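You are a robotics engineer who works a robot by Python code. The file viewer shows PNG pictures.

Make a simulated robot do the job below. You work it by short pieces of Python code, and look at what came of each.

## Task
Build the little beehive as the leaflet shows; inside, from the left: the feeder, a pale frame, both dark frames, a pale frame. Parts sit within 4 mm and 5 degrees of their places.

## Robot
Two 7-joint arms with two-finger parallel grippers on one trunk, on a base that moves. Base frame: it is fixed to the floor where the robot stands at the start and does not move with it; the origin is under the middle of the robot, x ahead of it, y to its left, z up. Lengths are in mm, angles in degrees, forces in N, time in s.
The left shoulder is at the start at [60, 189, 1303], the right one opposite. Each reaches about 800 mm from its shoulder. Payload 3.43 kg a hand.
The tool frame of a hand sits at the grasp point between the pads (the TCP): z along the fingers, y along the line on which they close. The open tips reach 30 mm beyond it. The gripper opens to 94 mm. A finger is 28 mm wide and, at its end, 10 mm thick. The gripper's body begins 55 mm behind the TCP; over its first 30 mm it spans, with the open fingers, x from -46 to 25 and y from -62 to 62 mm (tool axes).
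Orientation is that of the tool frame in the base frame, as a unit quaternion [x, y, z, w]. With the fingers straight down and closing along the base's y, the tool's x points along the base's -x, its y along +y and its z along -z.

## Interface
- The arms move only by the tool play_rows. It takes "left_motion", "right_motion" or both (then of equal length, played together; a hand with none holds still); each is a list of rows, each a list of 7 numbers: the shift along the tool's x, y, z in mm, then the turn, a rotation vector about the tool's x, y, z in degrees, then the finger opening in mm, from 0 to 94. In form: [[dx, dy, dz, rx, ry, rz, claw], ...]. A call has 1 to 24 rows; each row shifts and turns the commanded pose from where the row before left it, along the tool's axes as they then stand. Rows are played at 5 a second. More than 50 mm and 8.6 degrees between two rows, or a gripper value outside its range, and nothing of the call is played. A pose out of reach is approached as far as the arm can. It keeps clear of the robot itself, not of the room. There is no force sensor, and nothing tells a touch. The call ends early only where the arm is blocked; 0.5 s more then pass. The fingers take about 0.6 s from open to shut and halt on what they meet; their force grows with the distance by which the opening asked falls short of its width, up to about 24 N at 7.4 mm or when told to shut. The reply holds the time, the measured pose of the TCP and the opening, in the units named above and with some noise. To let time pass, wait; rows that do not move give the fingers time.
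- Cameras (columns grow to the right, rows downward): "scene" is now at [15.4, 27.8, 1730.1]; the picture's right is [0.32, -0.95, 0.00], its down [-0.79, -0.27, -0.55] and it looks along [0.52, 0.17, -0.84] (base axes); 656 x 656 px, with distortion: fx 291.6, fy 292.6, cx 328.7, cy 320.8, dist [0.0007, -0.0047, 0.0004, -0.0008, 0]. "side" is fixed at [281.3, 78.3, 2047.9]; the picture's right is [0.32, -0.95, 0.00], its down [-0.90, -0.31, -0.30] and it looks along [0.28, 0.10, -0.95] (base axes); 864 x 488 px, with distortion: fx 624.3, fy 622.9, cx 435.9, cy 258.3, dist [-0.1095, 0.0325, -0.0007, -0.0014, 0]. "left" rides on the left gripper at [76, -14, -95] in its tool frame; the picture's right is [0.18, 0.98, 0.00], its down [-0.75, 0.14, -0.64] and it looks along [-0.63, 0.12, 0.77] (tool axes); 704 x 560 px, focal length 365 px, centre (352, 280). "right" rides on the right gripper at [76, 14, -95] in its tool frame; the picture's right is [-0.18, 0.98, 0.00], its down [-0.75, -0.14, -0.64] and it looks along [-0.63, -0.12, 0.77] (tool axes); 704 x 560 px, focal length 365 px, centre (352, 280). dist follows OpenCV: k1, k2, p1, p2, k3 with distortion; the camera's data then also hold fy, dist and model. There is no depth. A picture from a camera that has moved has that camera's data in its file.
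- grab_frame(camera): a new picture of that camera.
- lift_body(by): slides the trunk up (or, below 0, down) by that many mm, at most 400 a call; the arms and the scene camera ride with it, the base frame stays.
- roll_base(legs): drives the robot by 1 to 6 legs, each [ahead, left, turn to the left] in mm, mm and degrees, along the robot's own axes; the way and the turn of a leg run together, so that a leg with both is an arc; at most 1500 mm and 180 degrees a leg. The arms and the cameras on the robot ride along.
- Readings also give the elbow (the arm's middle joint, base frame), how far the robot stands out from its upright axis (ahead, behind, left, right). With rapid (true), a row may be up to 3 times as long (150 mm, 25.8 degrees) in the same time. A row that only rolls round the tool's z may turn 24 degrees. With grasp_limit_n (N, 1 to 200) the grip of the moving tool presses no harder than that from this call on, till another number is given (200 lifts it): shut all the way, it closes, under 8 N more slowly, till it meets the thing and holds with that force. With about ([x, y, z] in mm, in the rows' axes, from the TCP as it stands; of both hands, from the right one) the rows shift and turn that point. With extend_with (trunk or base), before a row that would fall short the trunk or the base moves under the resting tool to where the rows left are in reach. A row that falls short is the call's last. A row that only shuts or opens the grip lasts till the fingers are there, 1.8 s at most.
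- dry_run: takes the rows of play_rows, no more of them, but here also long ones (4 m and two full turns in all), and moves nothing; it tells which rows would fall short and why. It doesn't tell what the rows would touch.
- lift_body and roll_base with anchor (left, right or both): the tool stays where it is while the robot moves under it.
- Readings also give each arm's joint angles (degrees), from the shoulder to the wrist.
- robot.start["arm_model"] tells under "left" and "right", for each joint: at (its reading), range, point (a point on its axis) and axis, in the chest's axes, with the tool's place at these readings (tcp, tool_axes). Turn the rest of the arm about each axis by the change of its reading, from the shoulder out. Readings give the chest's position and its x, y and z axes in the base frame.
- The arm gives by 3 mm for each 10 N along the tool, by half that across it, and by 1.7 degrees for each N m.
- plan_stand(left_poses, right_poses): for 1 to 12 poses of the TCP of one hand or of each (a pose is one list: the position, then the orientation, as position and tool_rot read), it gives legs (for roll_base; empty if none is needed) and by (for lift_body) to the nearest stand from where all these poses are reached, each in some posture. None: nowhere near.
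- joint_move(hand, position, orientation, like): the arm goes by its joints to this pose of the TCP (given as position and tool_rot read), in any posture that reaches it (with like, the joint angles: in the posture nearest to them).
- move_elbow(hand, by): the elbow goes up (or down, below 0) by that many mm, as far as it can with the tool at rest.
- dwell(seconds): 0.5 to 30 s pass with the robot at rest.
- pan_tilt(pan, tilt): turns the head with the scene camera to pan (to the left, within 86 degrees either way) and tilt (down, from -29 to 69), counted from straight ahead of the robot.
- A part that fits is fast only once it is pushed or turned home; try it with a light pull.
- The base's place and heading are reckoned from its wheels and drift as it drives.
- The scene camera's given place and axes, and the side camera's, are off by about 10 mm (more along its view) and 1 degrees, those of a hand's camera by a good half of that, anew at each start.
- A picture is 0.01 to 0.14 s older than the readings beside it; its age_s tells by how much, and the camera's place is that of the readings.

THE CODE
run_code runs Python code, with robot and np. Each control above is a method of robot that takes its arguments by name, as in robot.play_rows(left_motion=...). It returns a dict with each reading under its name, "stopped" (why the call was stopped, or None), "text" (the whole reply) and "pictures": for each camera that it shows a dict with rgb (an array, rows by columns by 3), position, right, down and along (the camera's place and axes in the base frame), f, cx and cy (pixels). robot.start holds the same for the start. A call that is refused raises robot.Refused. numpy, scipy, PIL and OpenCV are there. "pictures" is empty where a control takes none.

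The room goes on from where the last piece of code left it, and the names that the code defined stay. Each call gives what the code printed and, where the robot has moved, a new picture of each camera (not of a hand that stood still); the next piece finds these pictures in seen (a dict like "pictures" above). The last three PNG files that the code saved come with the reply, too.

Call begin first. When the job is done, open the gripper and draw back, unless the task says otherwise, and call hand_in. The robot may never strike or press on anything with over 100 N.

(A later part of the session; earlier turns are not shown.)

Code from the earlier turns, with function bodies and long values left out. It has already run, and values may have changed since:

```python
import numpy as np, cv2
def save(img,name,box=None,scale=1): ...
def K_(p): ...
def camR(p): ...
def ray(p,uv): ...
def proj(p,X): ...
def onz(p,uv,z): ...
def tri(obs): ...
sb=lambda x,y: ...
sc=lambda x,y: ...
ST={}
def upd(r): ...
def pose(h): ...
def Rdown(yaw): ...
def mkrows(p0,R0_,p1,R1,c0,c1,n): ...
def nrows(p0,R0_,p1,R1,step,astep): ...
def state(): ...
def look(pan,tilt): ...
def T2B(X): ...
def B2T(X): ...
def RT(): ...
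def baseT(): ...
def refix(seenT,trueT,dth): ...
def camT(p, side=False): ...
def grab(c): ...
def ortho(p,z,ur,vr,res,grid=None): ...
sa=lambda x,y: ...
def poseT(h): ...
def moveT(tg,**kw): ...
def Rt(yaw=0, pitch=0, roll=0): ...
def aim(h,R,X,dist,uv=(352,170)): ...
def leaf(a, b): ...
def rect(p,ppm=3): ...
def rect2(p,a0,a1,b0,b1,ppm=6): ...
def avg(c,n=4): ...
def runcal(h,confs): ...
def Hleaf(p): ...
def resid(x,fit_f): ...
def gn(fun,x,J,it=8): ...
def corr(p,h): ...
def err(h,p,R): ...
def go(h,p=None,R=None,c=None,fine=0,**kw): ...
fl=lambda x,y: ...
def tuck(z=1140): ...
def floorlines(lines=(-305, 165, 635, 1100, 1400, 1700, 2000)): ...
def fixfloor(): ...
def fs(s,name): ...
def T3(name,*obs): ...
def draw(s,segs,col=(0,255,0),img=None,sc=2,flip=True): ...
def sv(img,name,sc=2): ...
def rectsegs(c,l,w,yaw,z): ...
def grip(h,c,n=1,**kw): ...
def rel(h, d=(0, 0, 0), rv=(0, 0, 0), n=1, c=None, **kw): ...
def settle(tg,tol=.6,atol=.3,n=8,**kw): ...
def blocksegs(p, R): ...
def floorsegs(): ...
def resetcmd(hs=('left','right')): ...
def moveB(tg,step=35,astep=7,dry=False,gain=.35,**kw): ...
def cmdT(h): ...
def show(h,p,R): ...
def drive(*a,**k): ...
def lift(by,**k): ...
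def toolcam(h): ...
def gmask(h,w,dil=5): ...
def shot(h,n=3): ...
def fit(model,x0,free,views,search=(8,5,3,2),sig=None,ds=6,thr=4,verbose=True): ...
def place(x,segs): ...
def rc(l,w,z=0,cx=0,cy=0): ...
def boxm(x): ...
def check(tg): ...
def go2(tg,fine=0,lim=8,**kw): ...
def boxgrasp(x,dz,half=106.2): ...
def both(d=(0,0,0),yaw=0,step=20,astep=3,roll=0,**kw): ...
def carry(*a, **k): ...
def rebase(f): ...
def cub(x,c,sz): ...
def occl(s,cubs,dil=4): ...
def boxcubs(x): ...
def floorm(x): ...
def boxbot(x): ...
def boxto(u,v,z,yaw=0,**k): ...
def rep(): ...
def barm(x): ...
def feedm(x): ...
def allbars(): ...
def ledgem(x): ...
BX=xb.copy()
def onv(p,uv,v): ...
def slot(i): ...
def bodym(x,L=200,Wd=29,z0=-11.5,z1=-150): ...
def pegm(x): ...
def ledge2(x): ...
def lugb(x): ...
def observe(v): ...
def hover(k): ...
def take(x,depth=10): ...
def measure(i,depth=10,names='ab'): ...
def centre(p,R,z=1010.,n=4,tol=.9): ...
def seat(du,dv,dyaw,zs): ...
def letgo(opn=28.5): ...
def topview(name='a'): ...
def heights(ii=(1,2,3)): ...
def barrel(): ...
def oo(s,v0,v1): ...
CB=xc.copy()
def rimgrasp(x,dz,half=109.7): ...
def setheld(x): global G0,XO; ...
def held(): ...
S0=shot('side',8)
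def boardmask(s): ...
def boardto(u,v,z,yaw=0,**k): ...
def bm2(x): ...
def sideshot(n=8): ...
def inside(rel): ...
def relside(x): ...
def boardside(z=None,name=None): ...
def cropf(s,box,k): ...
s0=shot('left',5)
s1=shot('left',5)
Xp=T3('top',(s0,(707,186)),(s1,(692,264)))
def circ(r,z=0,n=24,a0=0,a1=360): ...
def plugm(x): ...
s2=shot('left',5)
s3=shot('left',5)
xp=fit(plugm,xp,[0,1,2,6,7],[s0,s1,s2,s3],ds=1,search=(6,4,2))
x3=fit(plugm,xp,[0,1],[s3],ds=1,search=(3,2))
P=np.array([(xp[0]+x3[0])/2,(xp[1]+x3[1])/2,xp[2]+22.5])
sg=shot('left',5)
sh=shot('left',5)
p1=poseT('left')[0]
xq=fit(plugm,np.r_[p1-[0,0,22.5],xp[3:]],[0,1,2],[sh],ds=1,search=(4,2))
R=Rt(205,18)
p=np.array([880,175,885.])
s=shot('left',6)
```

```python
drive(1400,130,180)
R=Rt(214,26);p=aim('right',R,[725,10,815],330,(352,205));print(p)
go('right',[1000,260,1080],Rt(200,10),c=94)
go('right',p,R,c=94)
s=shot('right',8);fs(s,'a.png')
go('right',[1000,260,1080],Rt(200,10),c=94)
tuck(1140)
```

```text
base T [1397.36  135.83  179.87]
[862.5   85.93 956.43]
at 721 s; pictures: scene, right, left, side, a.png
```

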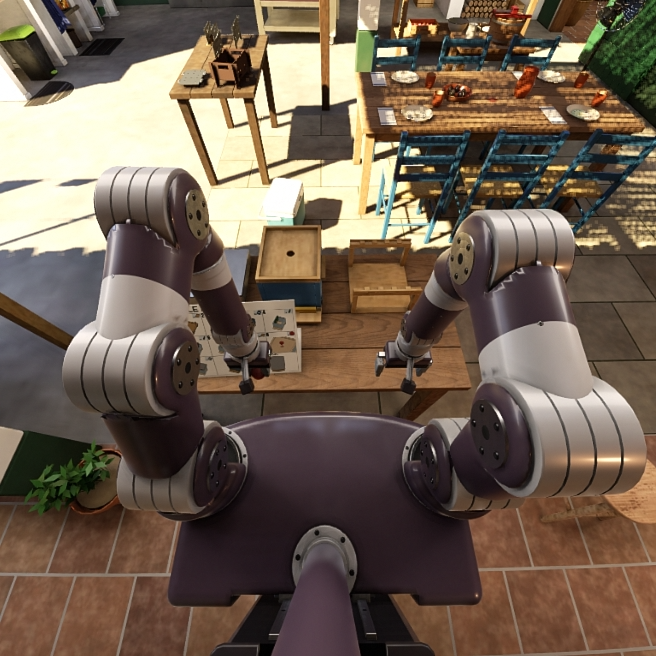

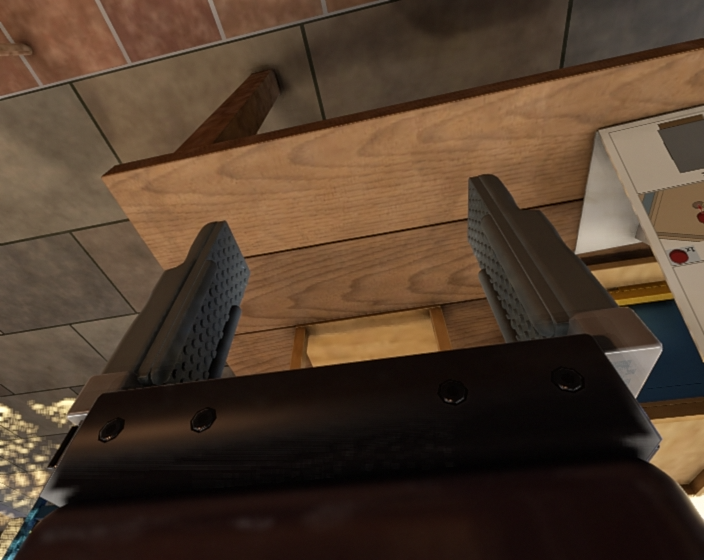

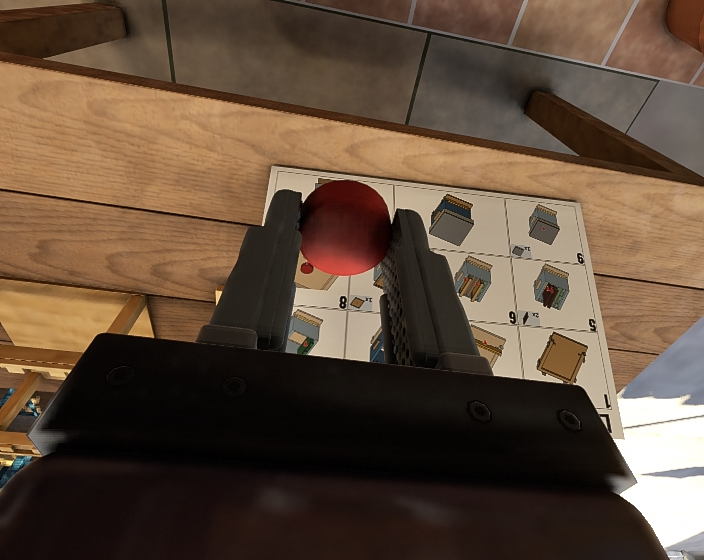

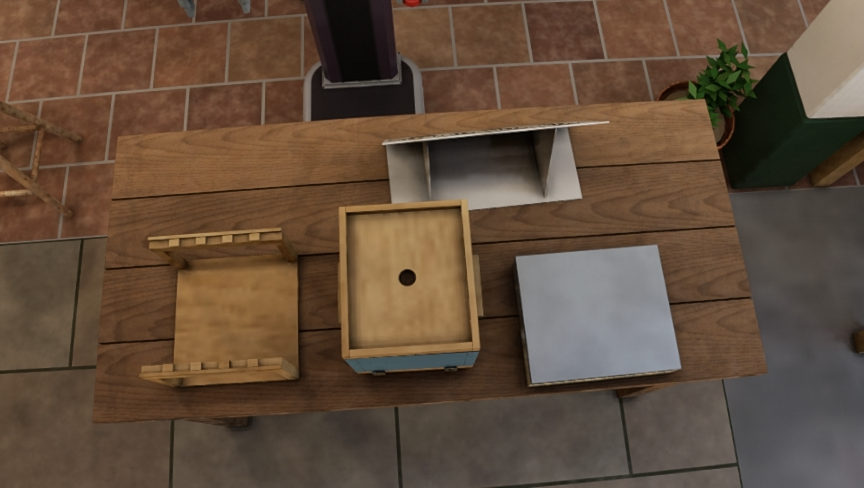

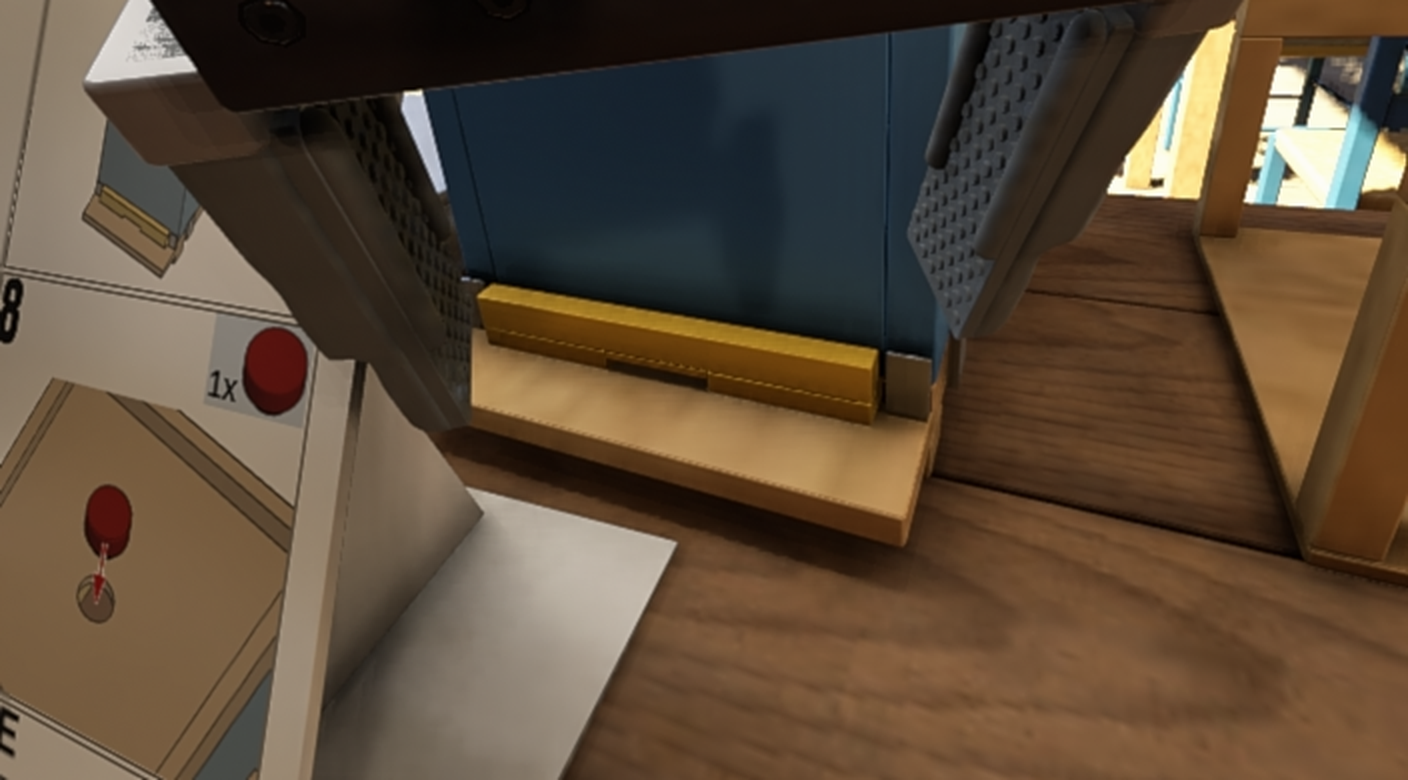

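```python
s=sideshot()
for a,b,z in [((373,135),(383,144),1030),((600,122),(609,122),1030),((573,197),(581,198),768)]: print(onz(S0,b,z)-onz(S0,a,z))
fixfloor()
drive(1400,500,-90)
fixfloor()
sr=shot('right');save(ortho(sr,779,(900,1300),(100,700),1,100),'a.png');state()
```

```text
[-19.83 -17.58   0.  ]
[ -0.9  -17.06   0.  ]
[ -3.54 -17.73   0.  ]
angle 0.7434487559745548 n 87 du [ -9. -16.  -3.  -3. -16. -16. -15.  57. -57.  -9. -13.  -2.  -3.  -2. -16.  -3.  -0.  -0.  -2. -17. -16. -18.]
fixed [1388.08  135.83  179.13]
base T [1399.5   484.83  -90.57]
angle -1.2354469739904061 n 116 du [  7.  13.   1.  18.   0.  17.  13.   5.   0.  13.  12.   0.   5.  13.   1.   0.  13.  -1.  -1.  88. -65. -63. -86.  46.  13.  16.   2.   7.   0.   2.  14.
 -85.  13.   1.   1.  13.   1.  15.   1.   2.  -2.  14.  15.  14.  -1.  -1.]
fixed [1403.07  484.83  -89.34]
left B [1402.5  959.5 1138.7] T [1580.7   189.33 1138.7 ] grip 35.9 j [-3.1, 29.5, 24.7, 130.9, -0.2, -5.1, 3.1]
right B [1127.9  726.2 1139.5] T [1220.39  186.12 1139.5 ] grip 93.5 j [-1.3, 3.4, 61.3, 108.3, -1.3, 6.9, 2.9]
base [1076.8, 1072.6, -49.5] T [1403.07  484.83] out [366.0, 265.0, 258.0, 260.0] trunk [-987.0, 3.0] t 726.7
at 727 s; pictures: scene, right, left, side, a.png
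```

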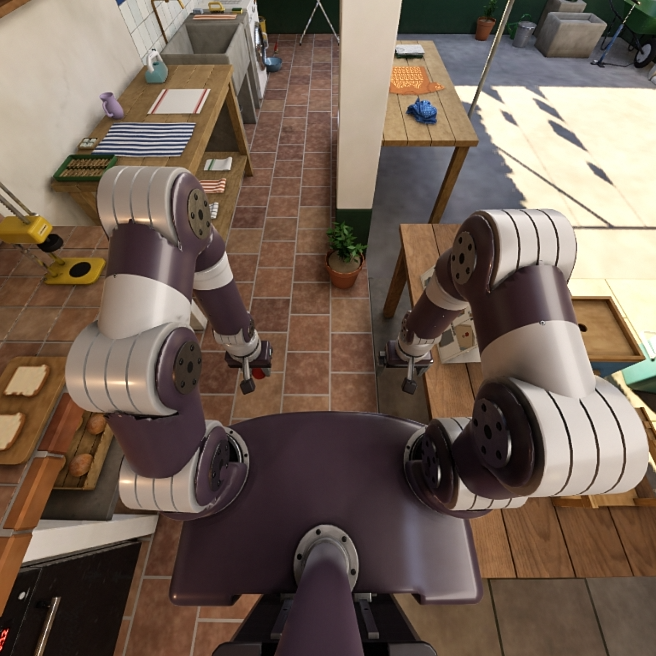

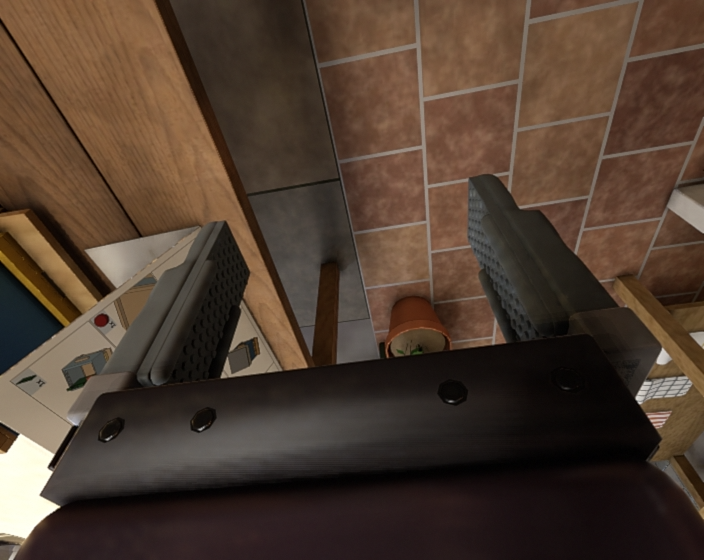

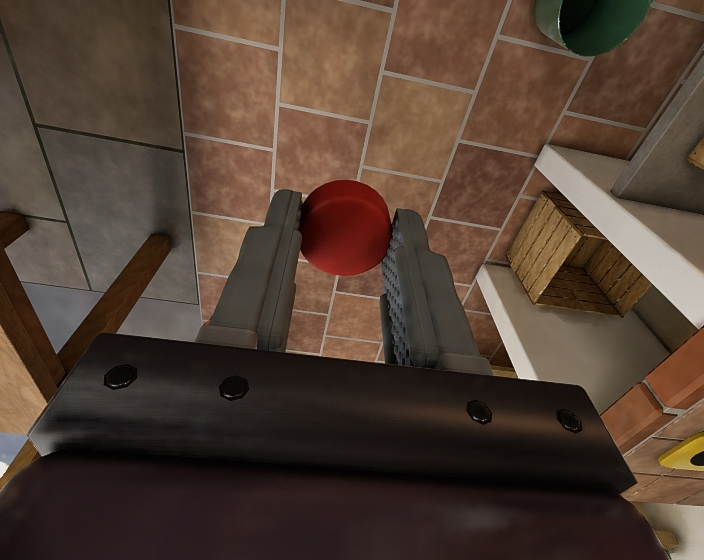

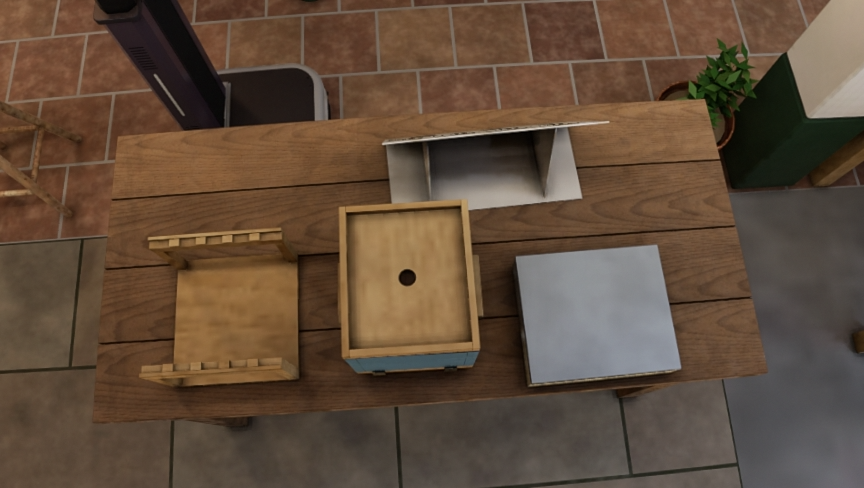

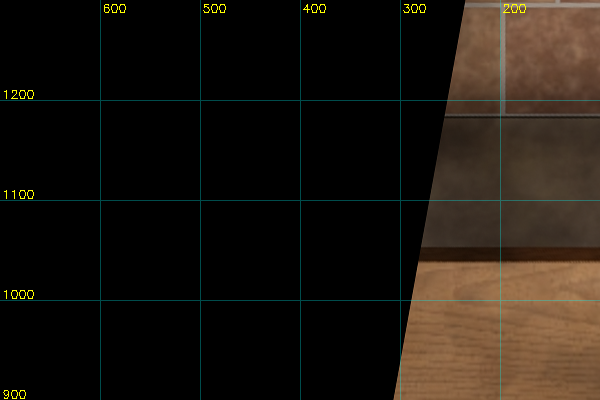

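```python
drive(1380,860,-90)
s=look(-60,62);save(ortho(s,779,(800,1300),(400,900),1,100),'a.png');state()
```

```text
base T [1378.61  851.53  -89.14]
left B [1148.9 1228.4 1138.9] T [1558.24  558.27 1138.9 ] grip 35.9 j [-3.1, 29.5, 24.7, 131.0, -0.1, -5.1, 3.0]
right B [ 874.7  994.4 1138.8] T [1197.79  554.26 1138.8 ] grip 93.5 j [-1.3, 3.4, 61.3, 108.4, -1.2, 6.8, 2.8]
base [823.2, 1338.4, -49.3] T [1378.63  851.39] out [365.0, 264.0, 258.0, 260.0] trunk [-987.0, 3.0] t 731.3
at 731 s; pictures: scene, right, left, side, a.png
```

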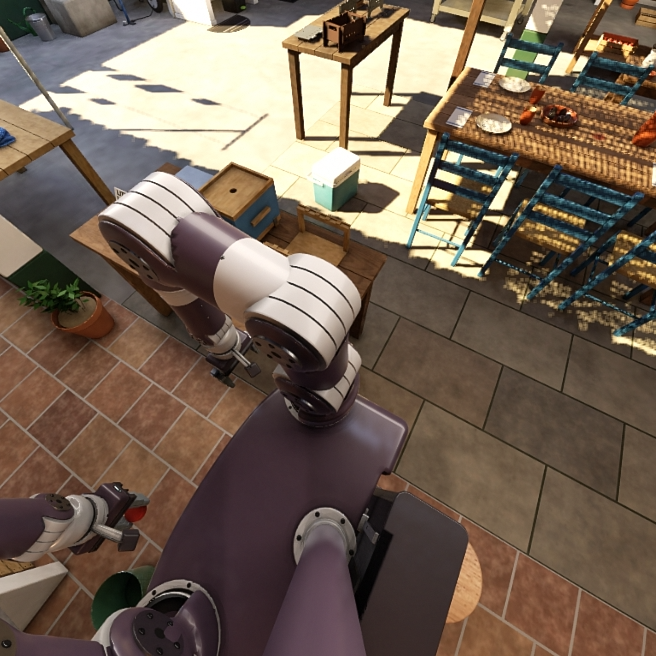

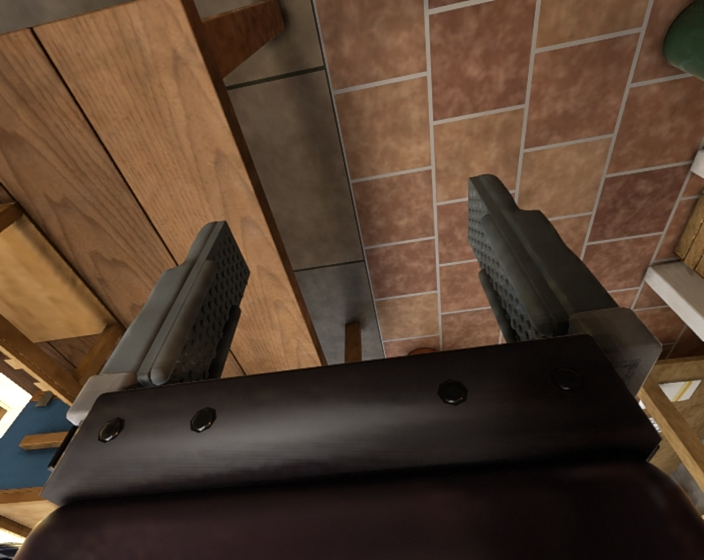

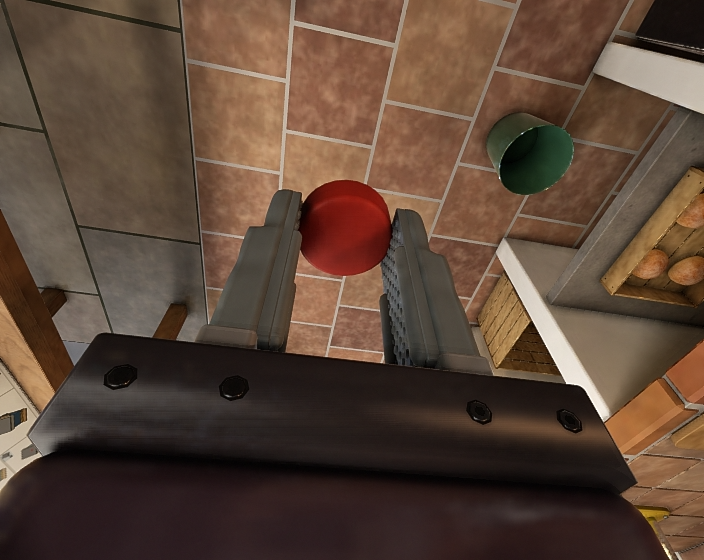

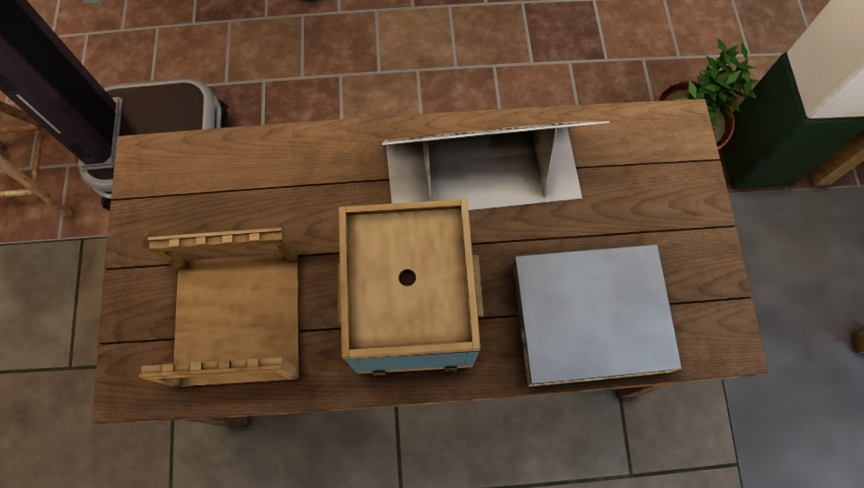

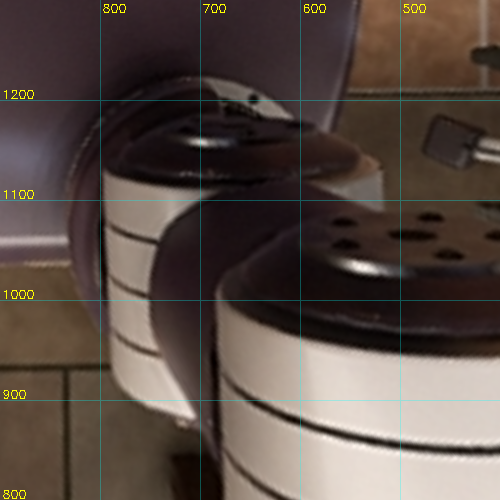

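```python
sr=shot('right');A=onz(sr,(32,28),779);print(A)
b=baseT();refix(b,(b[0],b[1]+661-A[1]),0);print(baseT())
look(0,60)
r=drive(1350,930,-90);print(r['stopped'])
r=drive(850,945,-90);print(r['stopped'])
r=drive(450,1030,0);fixfloor()
r=drive(20,1030,0);fixfloor()
r=drive(20,-60,0);fixfloor();state()
```

```text
[881.25 649.86 779.  ]
[1378.63  862.53  -89.14]
base T [1351.93  930.9   -90.14]
None
base T [856.88 936.96 -88.84]
None
base T [ 469.15 1029.81    0.66]
angle -0.607278547140055 n 102 du [-15. -20. -20. -18.  -6.  -8.  -8. -18. -20.  -7. -22. -23.  -7. -23. -22. -21.  -6.  -8.  -7. -20.  -7. -23. -24. -22.  73. -14. -20. -24.  -4.  -6. -18.
 -20.  -6.   0. -21. -18. -20. -21. -21. -21.  -4.  -6. -22. -22. -21.  -5.  -2.  -6. -19.  -3.]
fixed [ 450.9  1029.81    1.27]
base T [  20.51 1031.75    0.27]
angle 0.1673099466045187 n 85 du [  2.  -4.  10.  -2.   6.   7.   5.  -6.   9.  -5.  -6.  13.  -7.   3.  -8.  12.   4. -11.   4.  -7.  -4.   7.  -7. -11.   5.   8.   5.  -6.   5. -12.  -4.
   8.  -7.   4.   7. -12. -14. -13. -14.  13.   6.   6.]
fixed [  22.77 1031.75    0.1 ]
base T [ 26.64 -38.8    1.8 ]
angle 0.5853734111623794 n 60 du [-59.  82.   6.  -2.  39.  40.  -5.  39.   7.  41.  40. -77. -34.  53.  38.  50.  31.  55.  40. -87. -10.  52.  20.  49.]
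fixed [ 65.23 -38.8    1.22]
left B [ 474.   114.3 1140. ] T [ 357.51  141.02 1140.  ] grip 35.9 j [-3.1, 29.5, 24.8, 131.0, -0.1, -5.2, 3.1]
right B [ 711.3 -157.4 1138.8] T [ 364.74 -219.65 1138.8 ] grip 93.5 j [-1.3, 3.5, 61.3, 108.3, -1.2, 6.8, 2.8]
base [365.6, -211.3, 41.2] T [ 65.23 -38.8 ] out [365.0, 247.0, 263.0, 261.0] trunk [-987.0, 3.0] t 753.0
at 753 s; pictures: scene, right, left, side
```

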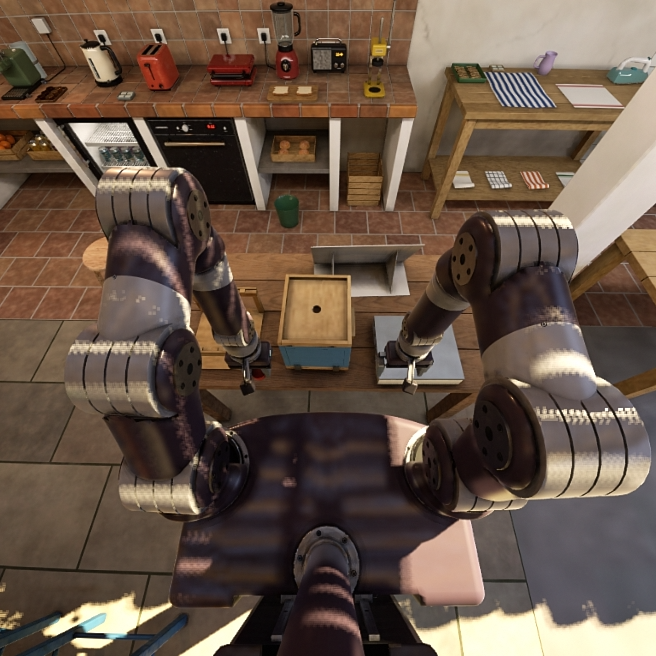

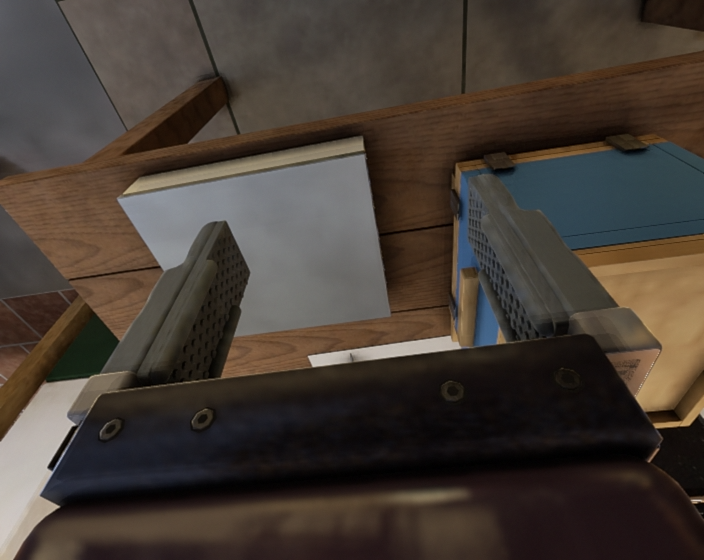

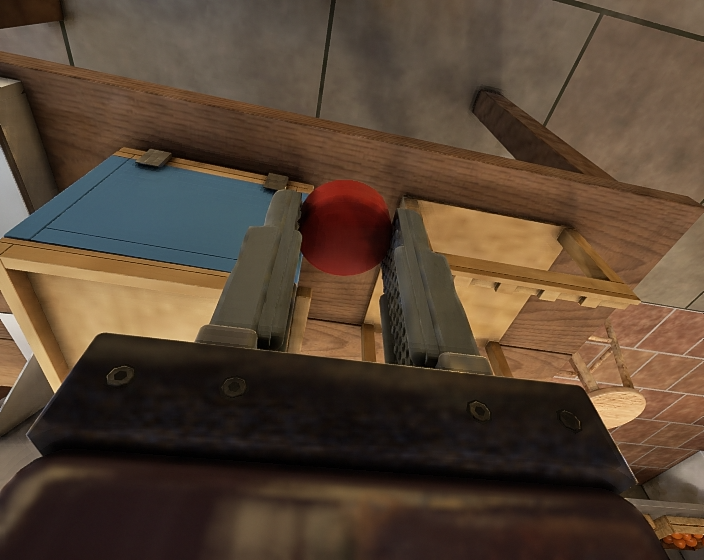

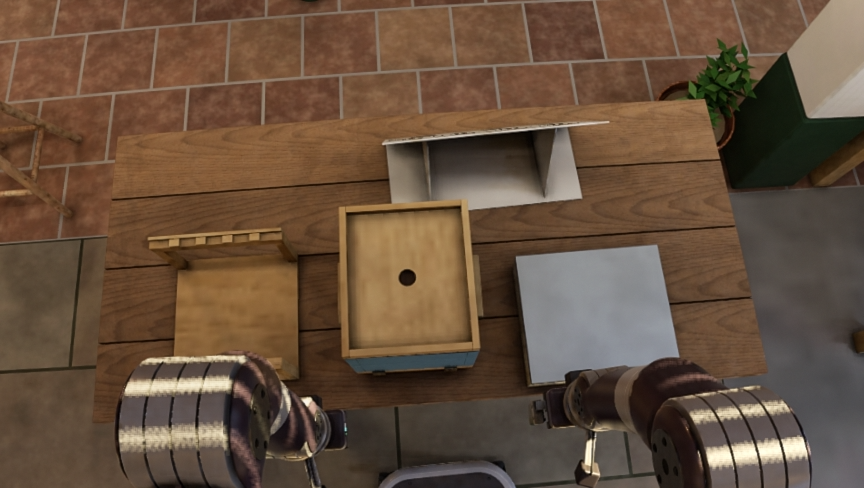

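```python
CT=np.r_[BX[0]+1,BX[1]+.7,1016,BX[3]+.3,0,0,CB[6:]]   # cover on the hive
sl,sr=shot('left'),shot('right');A=onz(sl,(1,258),1016);print(A)
x0=CT.copy();x0[:2]=A[:2]+[135.8,115.6]
x=fit(boxm,x0,[0,1,3],[sl,sr],ds=2,search=(6,4,3,2));sv(draw(sl,boxm(x)),'a.png')
refix(x,CT,x[3]-CT[3]);print(baseT())
```

```text
[ 489.11  -96.91 1016.  ]
fit [ 623.55   19.74 1016.     -0.26    0.      0.    271.54  231.23  247.99  207.59] n 239 inl 227 med 0.25
[ 25.39 -61.71   1.69]
at 753 s; pictures: a.png
```

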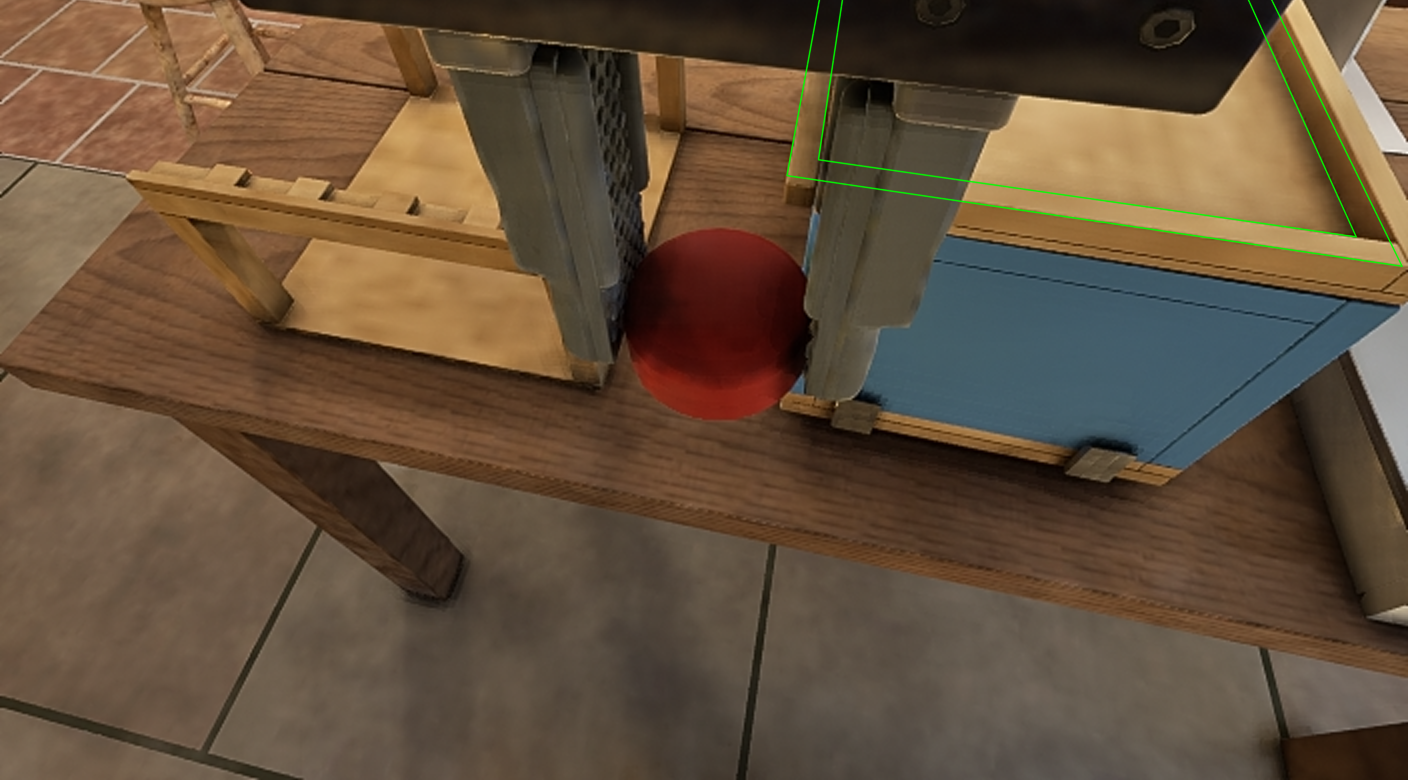

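```python
drive(200,-40,0)
go('left',[560,0,1120],Rt(0))
s0=shot('left',5)
x=fit(boxm,CT,[0,1,3],[s0],ds=2,search=(10,6,3,2));sv(draw(s0,boxm(x)),'a.png');state()
```

```text
base T [195.53 -47.76   0.09]
fit [ 579.14   -0.75 1016.     -0.22    0.      0.    271.54  231.23  247.99  207.59] n 353 inl 281 med 0.28
left B [ 738.4  178.  1119.6] T [ 560.68    1.5  1119.6 ] grip 35.9 j [-25.0, 41.1, 17.4, 112.0, 0.3, 9.6, 24.5]
right B [ 831.7  -44.6 1138.5] T [ 491.06 -229.6  1138.5 ] grip 93.5 j [-1.3, 3.4, 61.3, 108.4, -1.2, 6.8, 2.8]
base [488.0, -92.4, 39.6] T [195.46 -47.84] out [416.0, 261.0, 275.0, 256.0] trunk [-987.0, 3.0] t 757.6
at 758 s; pictures: scene, right, left, side, a.png
```

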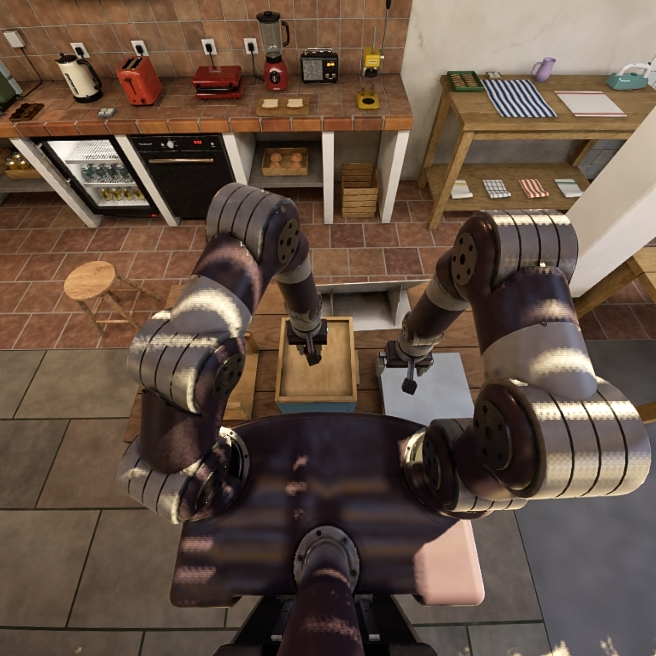

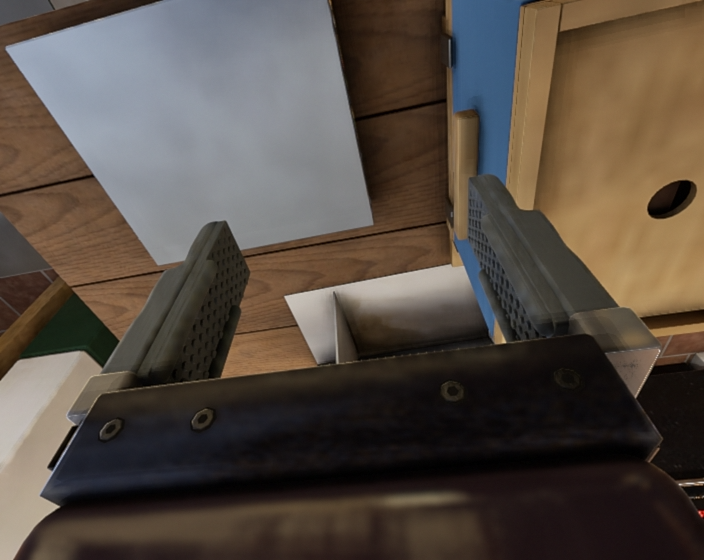

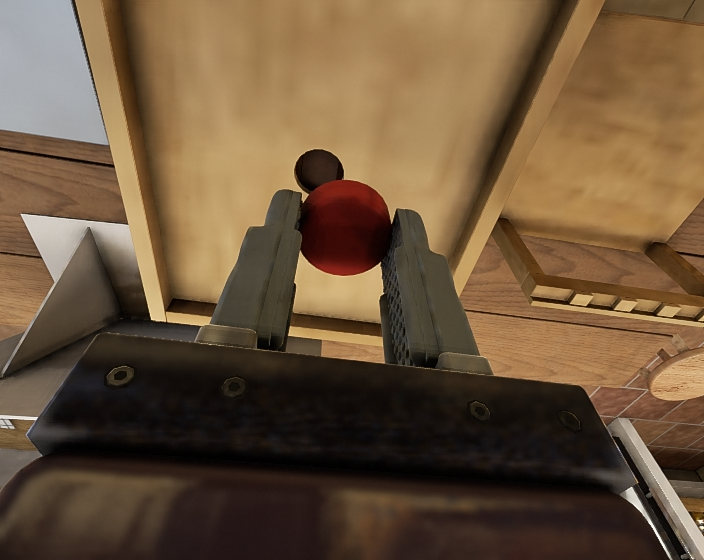

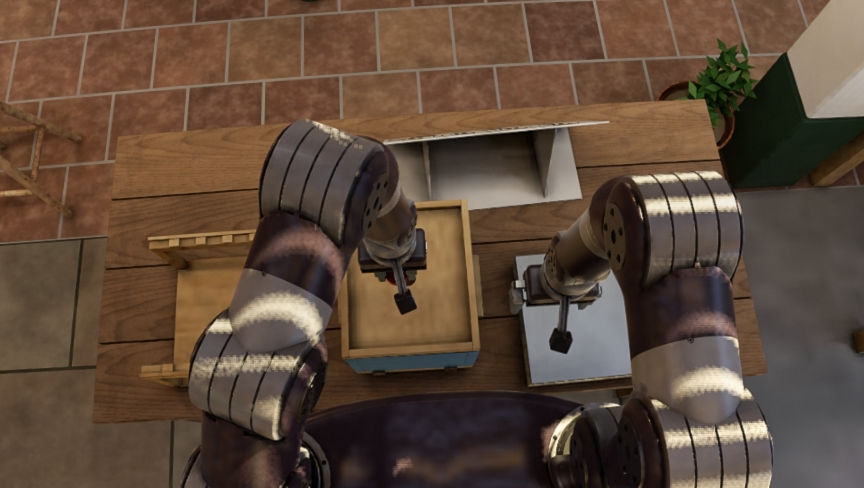

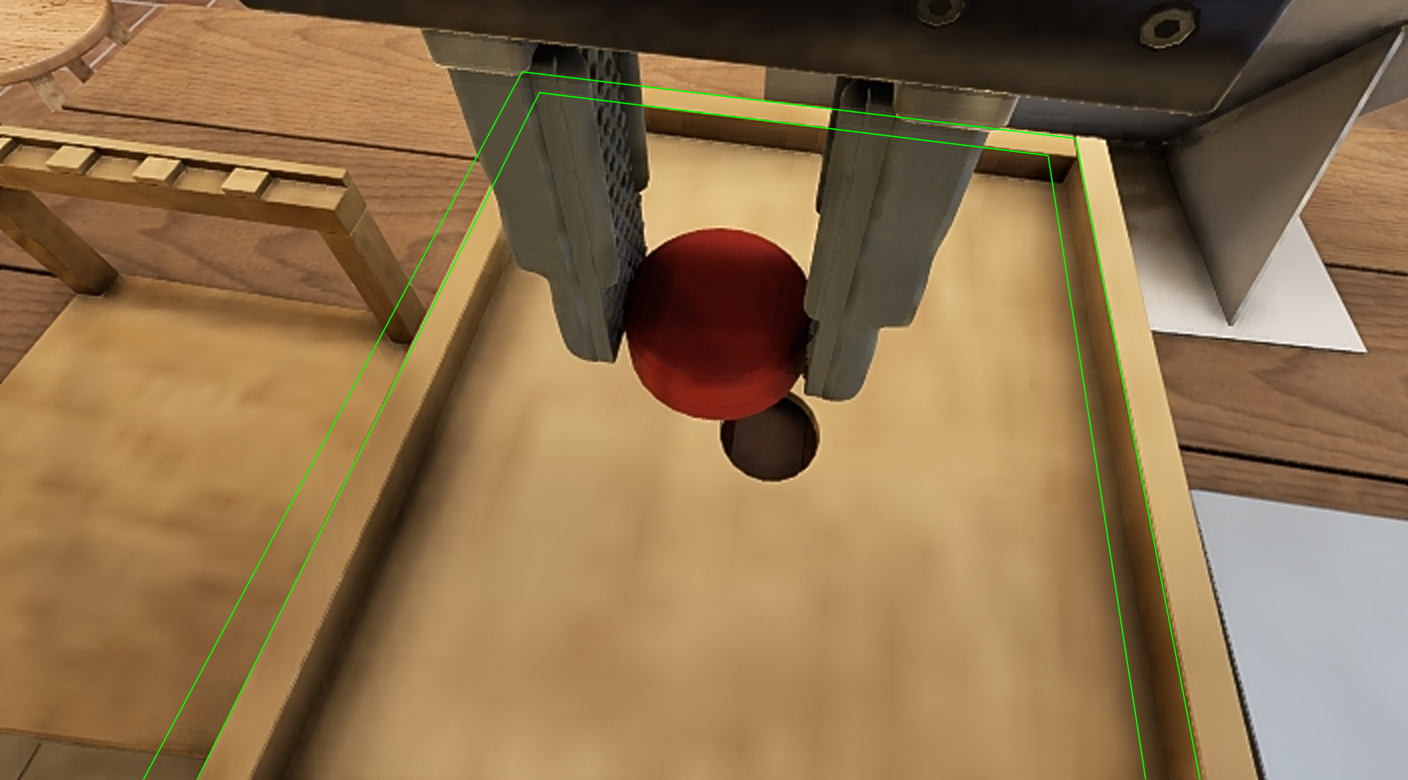

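```python
x0=x.copy();x0[1]-=11.8
x=fit(boxm,x0,[0,1,2,3],[s0],ds=2,search=(4,3,2))
refix(x,CT,x[3]-CT[3]);zc=x[2]
def holem(x): return place(x,circ(x[6],0,24))
def plugtop(x): return place(x,circ(x[6],0,12,-80,80)+circ(x[6],-x[7],12,115,245))
def meas_plug(name=None,z=None):
    s=shot('left',5);p1=poseT('left')[0]
    xq=fit(plugtop,np.r_[p1-[0,0,20.5],0,0,0,18.47,13.92],[0,1],[s],ds=1,search=(4,2),verbose=False)
    m=occl(s,[cub(xq,(0,0,-9),(38,38,20))],2)
    xh=fit(holem,np.r_[CT[:2],zc-15 if z is None else z,0,0,0,14.5],[0,1,6],[m],ds=1,search=(8,4,2),verbose=False)
    print('plug',xq[:3],'hole',xh[[0,1,2,6]],'d',xq[:2]-xh[:2])
    if name: sv(draw(s,holem(xh),(0,255,255),draw(s,plugtop(xq))),name)
    return xq,xh,s
go('left',[CT[0],CT[1],1100],Rt(0),fine=1)
xq,xh,s1=meas_plug('a.png')
go('left',[CT[0]+25,CT[1],1065],Rt(0),fine=1)
xq2,xh2,s2=meas_plug('b.png')
```

```text
fit [ 578.1   -12.35 1017.11    0.16    0.      0.    271.54  231.23  247.99  207.59] n 425 inl 420 med 0.03
plug [ 582.33    3.22 1080.1 ] hole [ 581.63    2.44 1002.11   15.5 ] d [0.7  0.78]
plug [ 608.08   -0.62 1044.5 ] hole [ 582.39    0.11 1002.11   15.63] d [25.69 -0.73]
at 760 s; pictures: scene, left, side, a.png, b.png
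```

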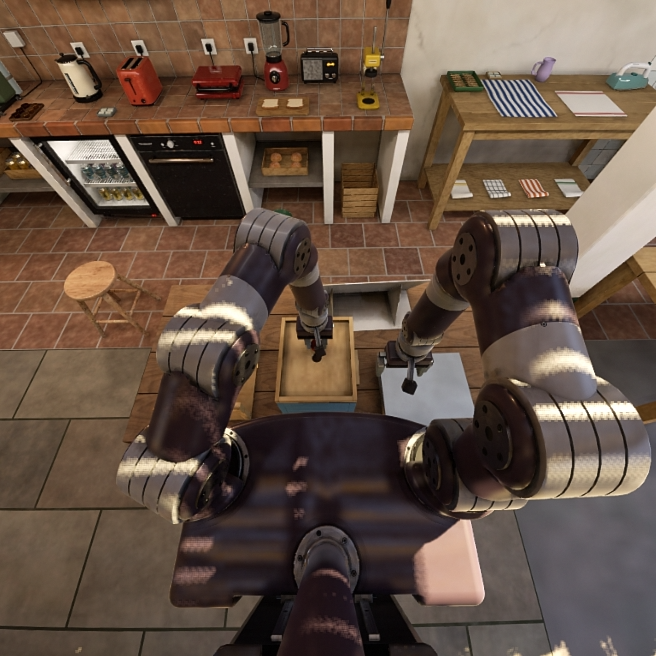

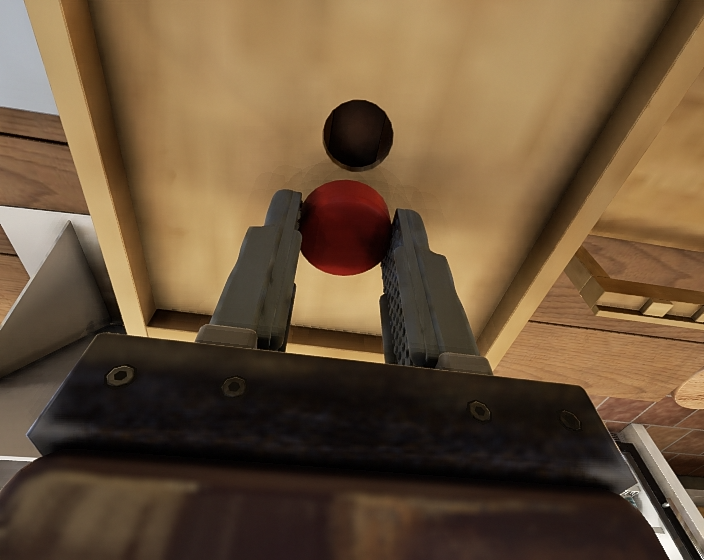

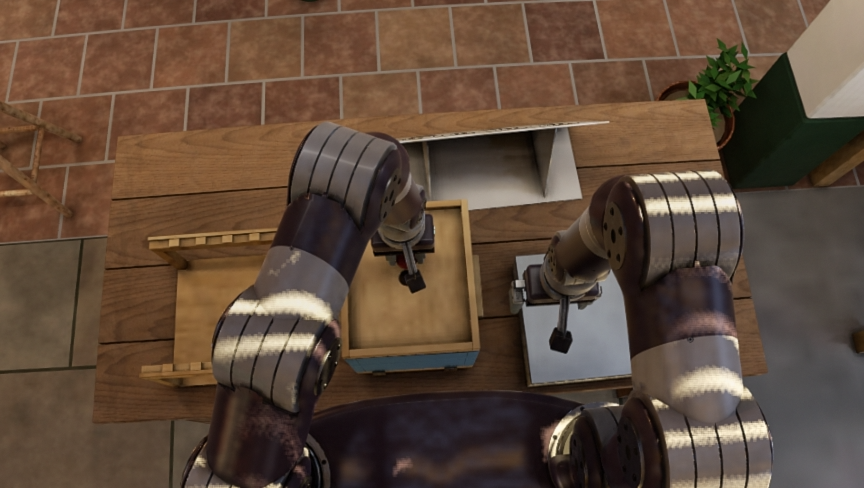

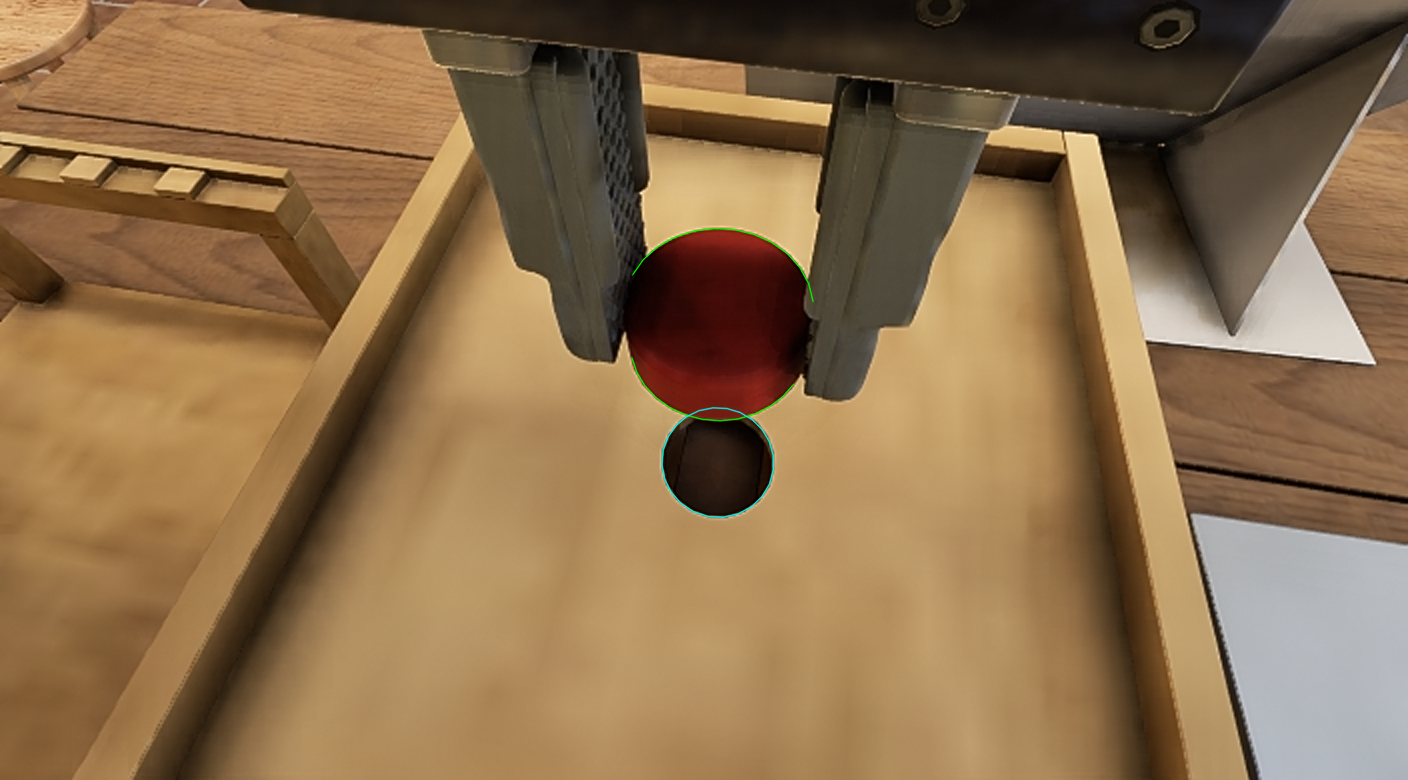

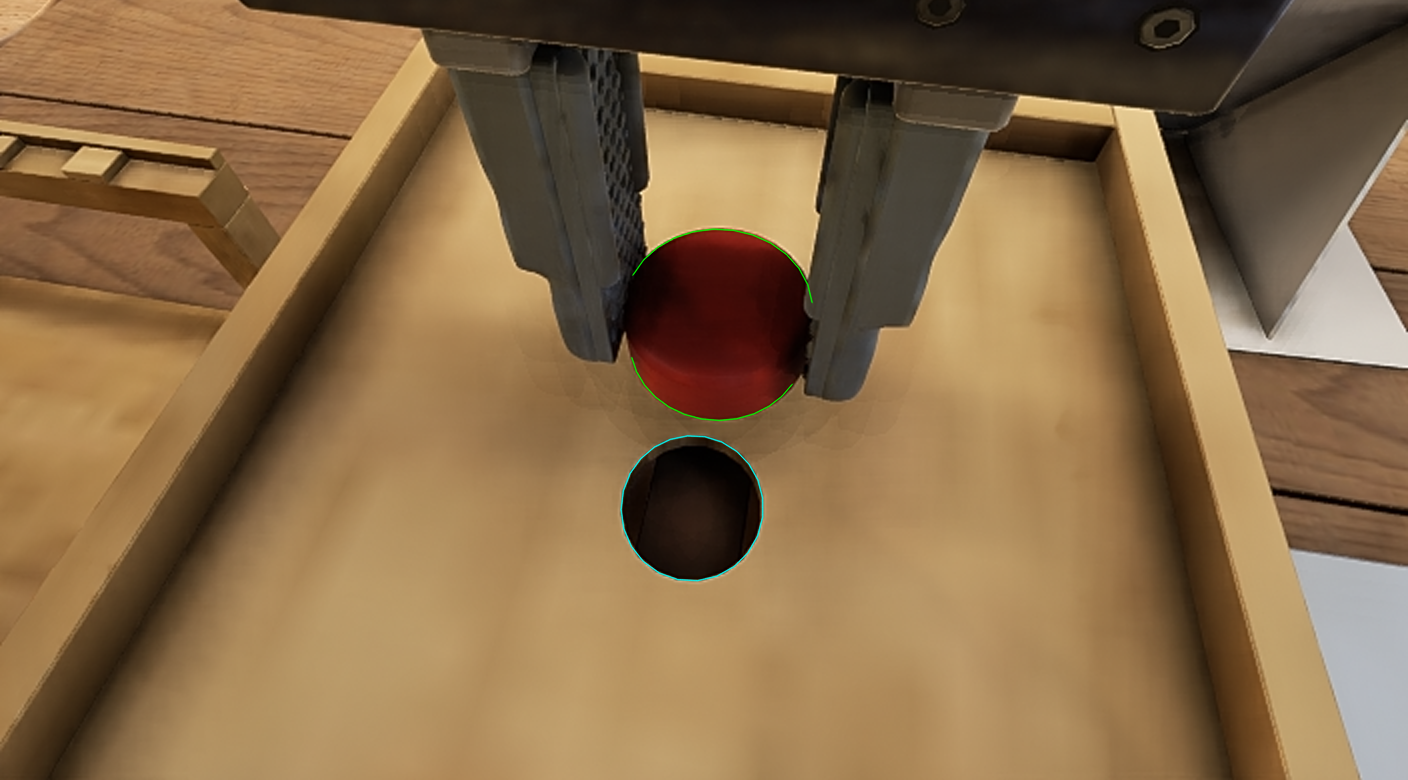

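```python
p,R=cmdT('left');p=p-np.r_[xq2[:2]-xh2[:2],0]
go('left',p,R,step=8,gain=0)
xq,xh,s=meas_plug('a.png')
p=p-np.r_[xq[:2]-xh[:2],0]*.7
for z in (1050,1044,1040,1037):
    p[2]=z;go('left',p,R,step=4,gain=0);show('left',p,R)
    if poseT('left')[0][2]-z>2.5: break
fs(shot('left'),'b.png');fs(shot('right'),'c.png')
```

```text
plug [ 581.85    1.34 1045.3 ] hole [ 583.37    1.36 1002.11   15.87] d [-1.52 -0.02]
left off [-0.32  1.    1.1 ] deg [-0.17 -0.02 -0.03] grip 35.9
left off [-0.16 -0.69  1.9 ] deg [-0.17 -0.02 -0.03] grip 35.9
left off [-1.17  0.92  0.1 ] deg [-0.17 -0.02 -0.03] grip 35.9
left off [-1.77 -0.13  0.8 ] deg [-0.17 -0.02 -0.03] grip 35.9
at 765 s; pictures: scene, left, side, a.png, b.png, c.png
```

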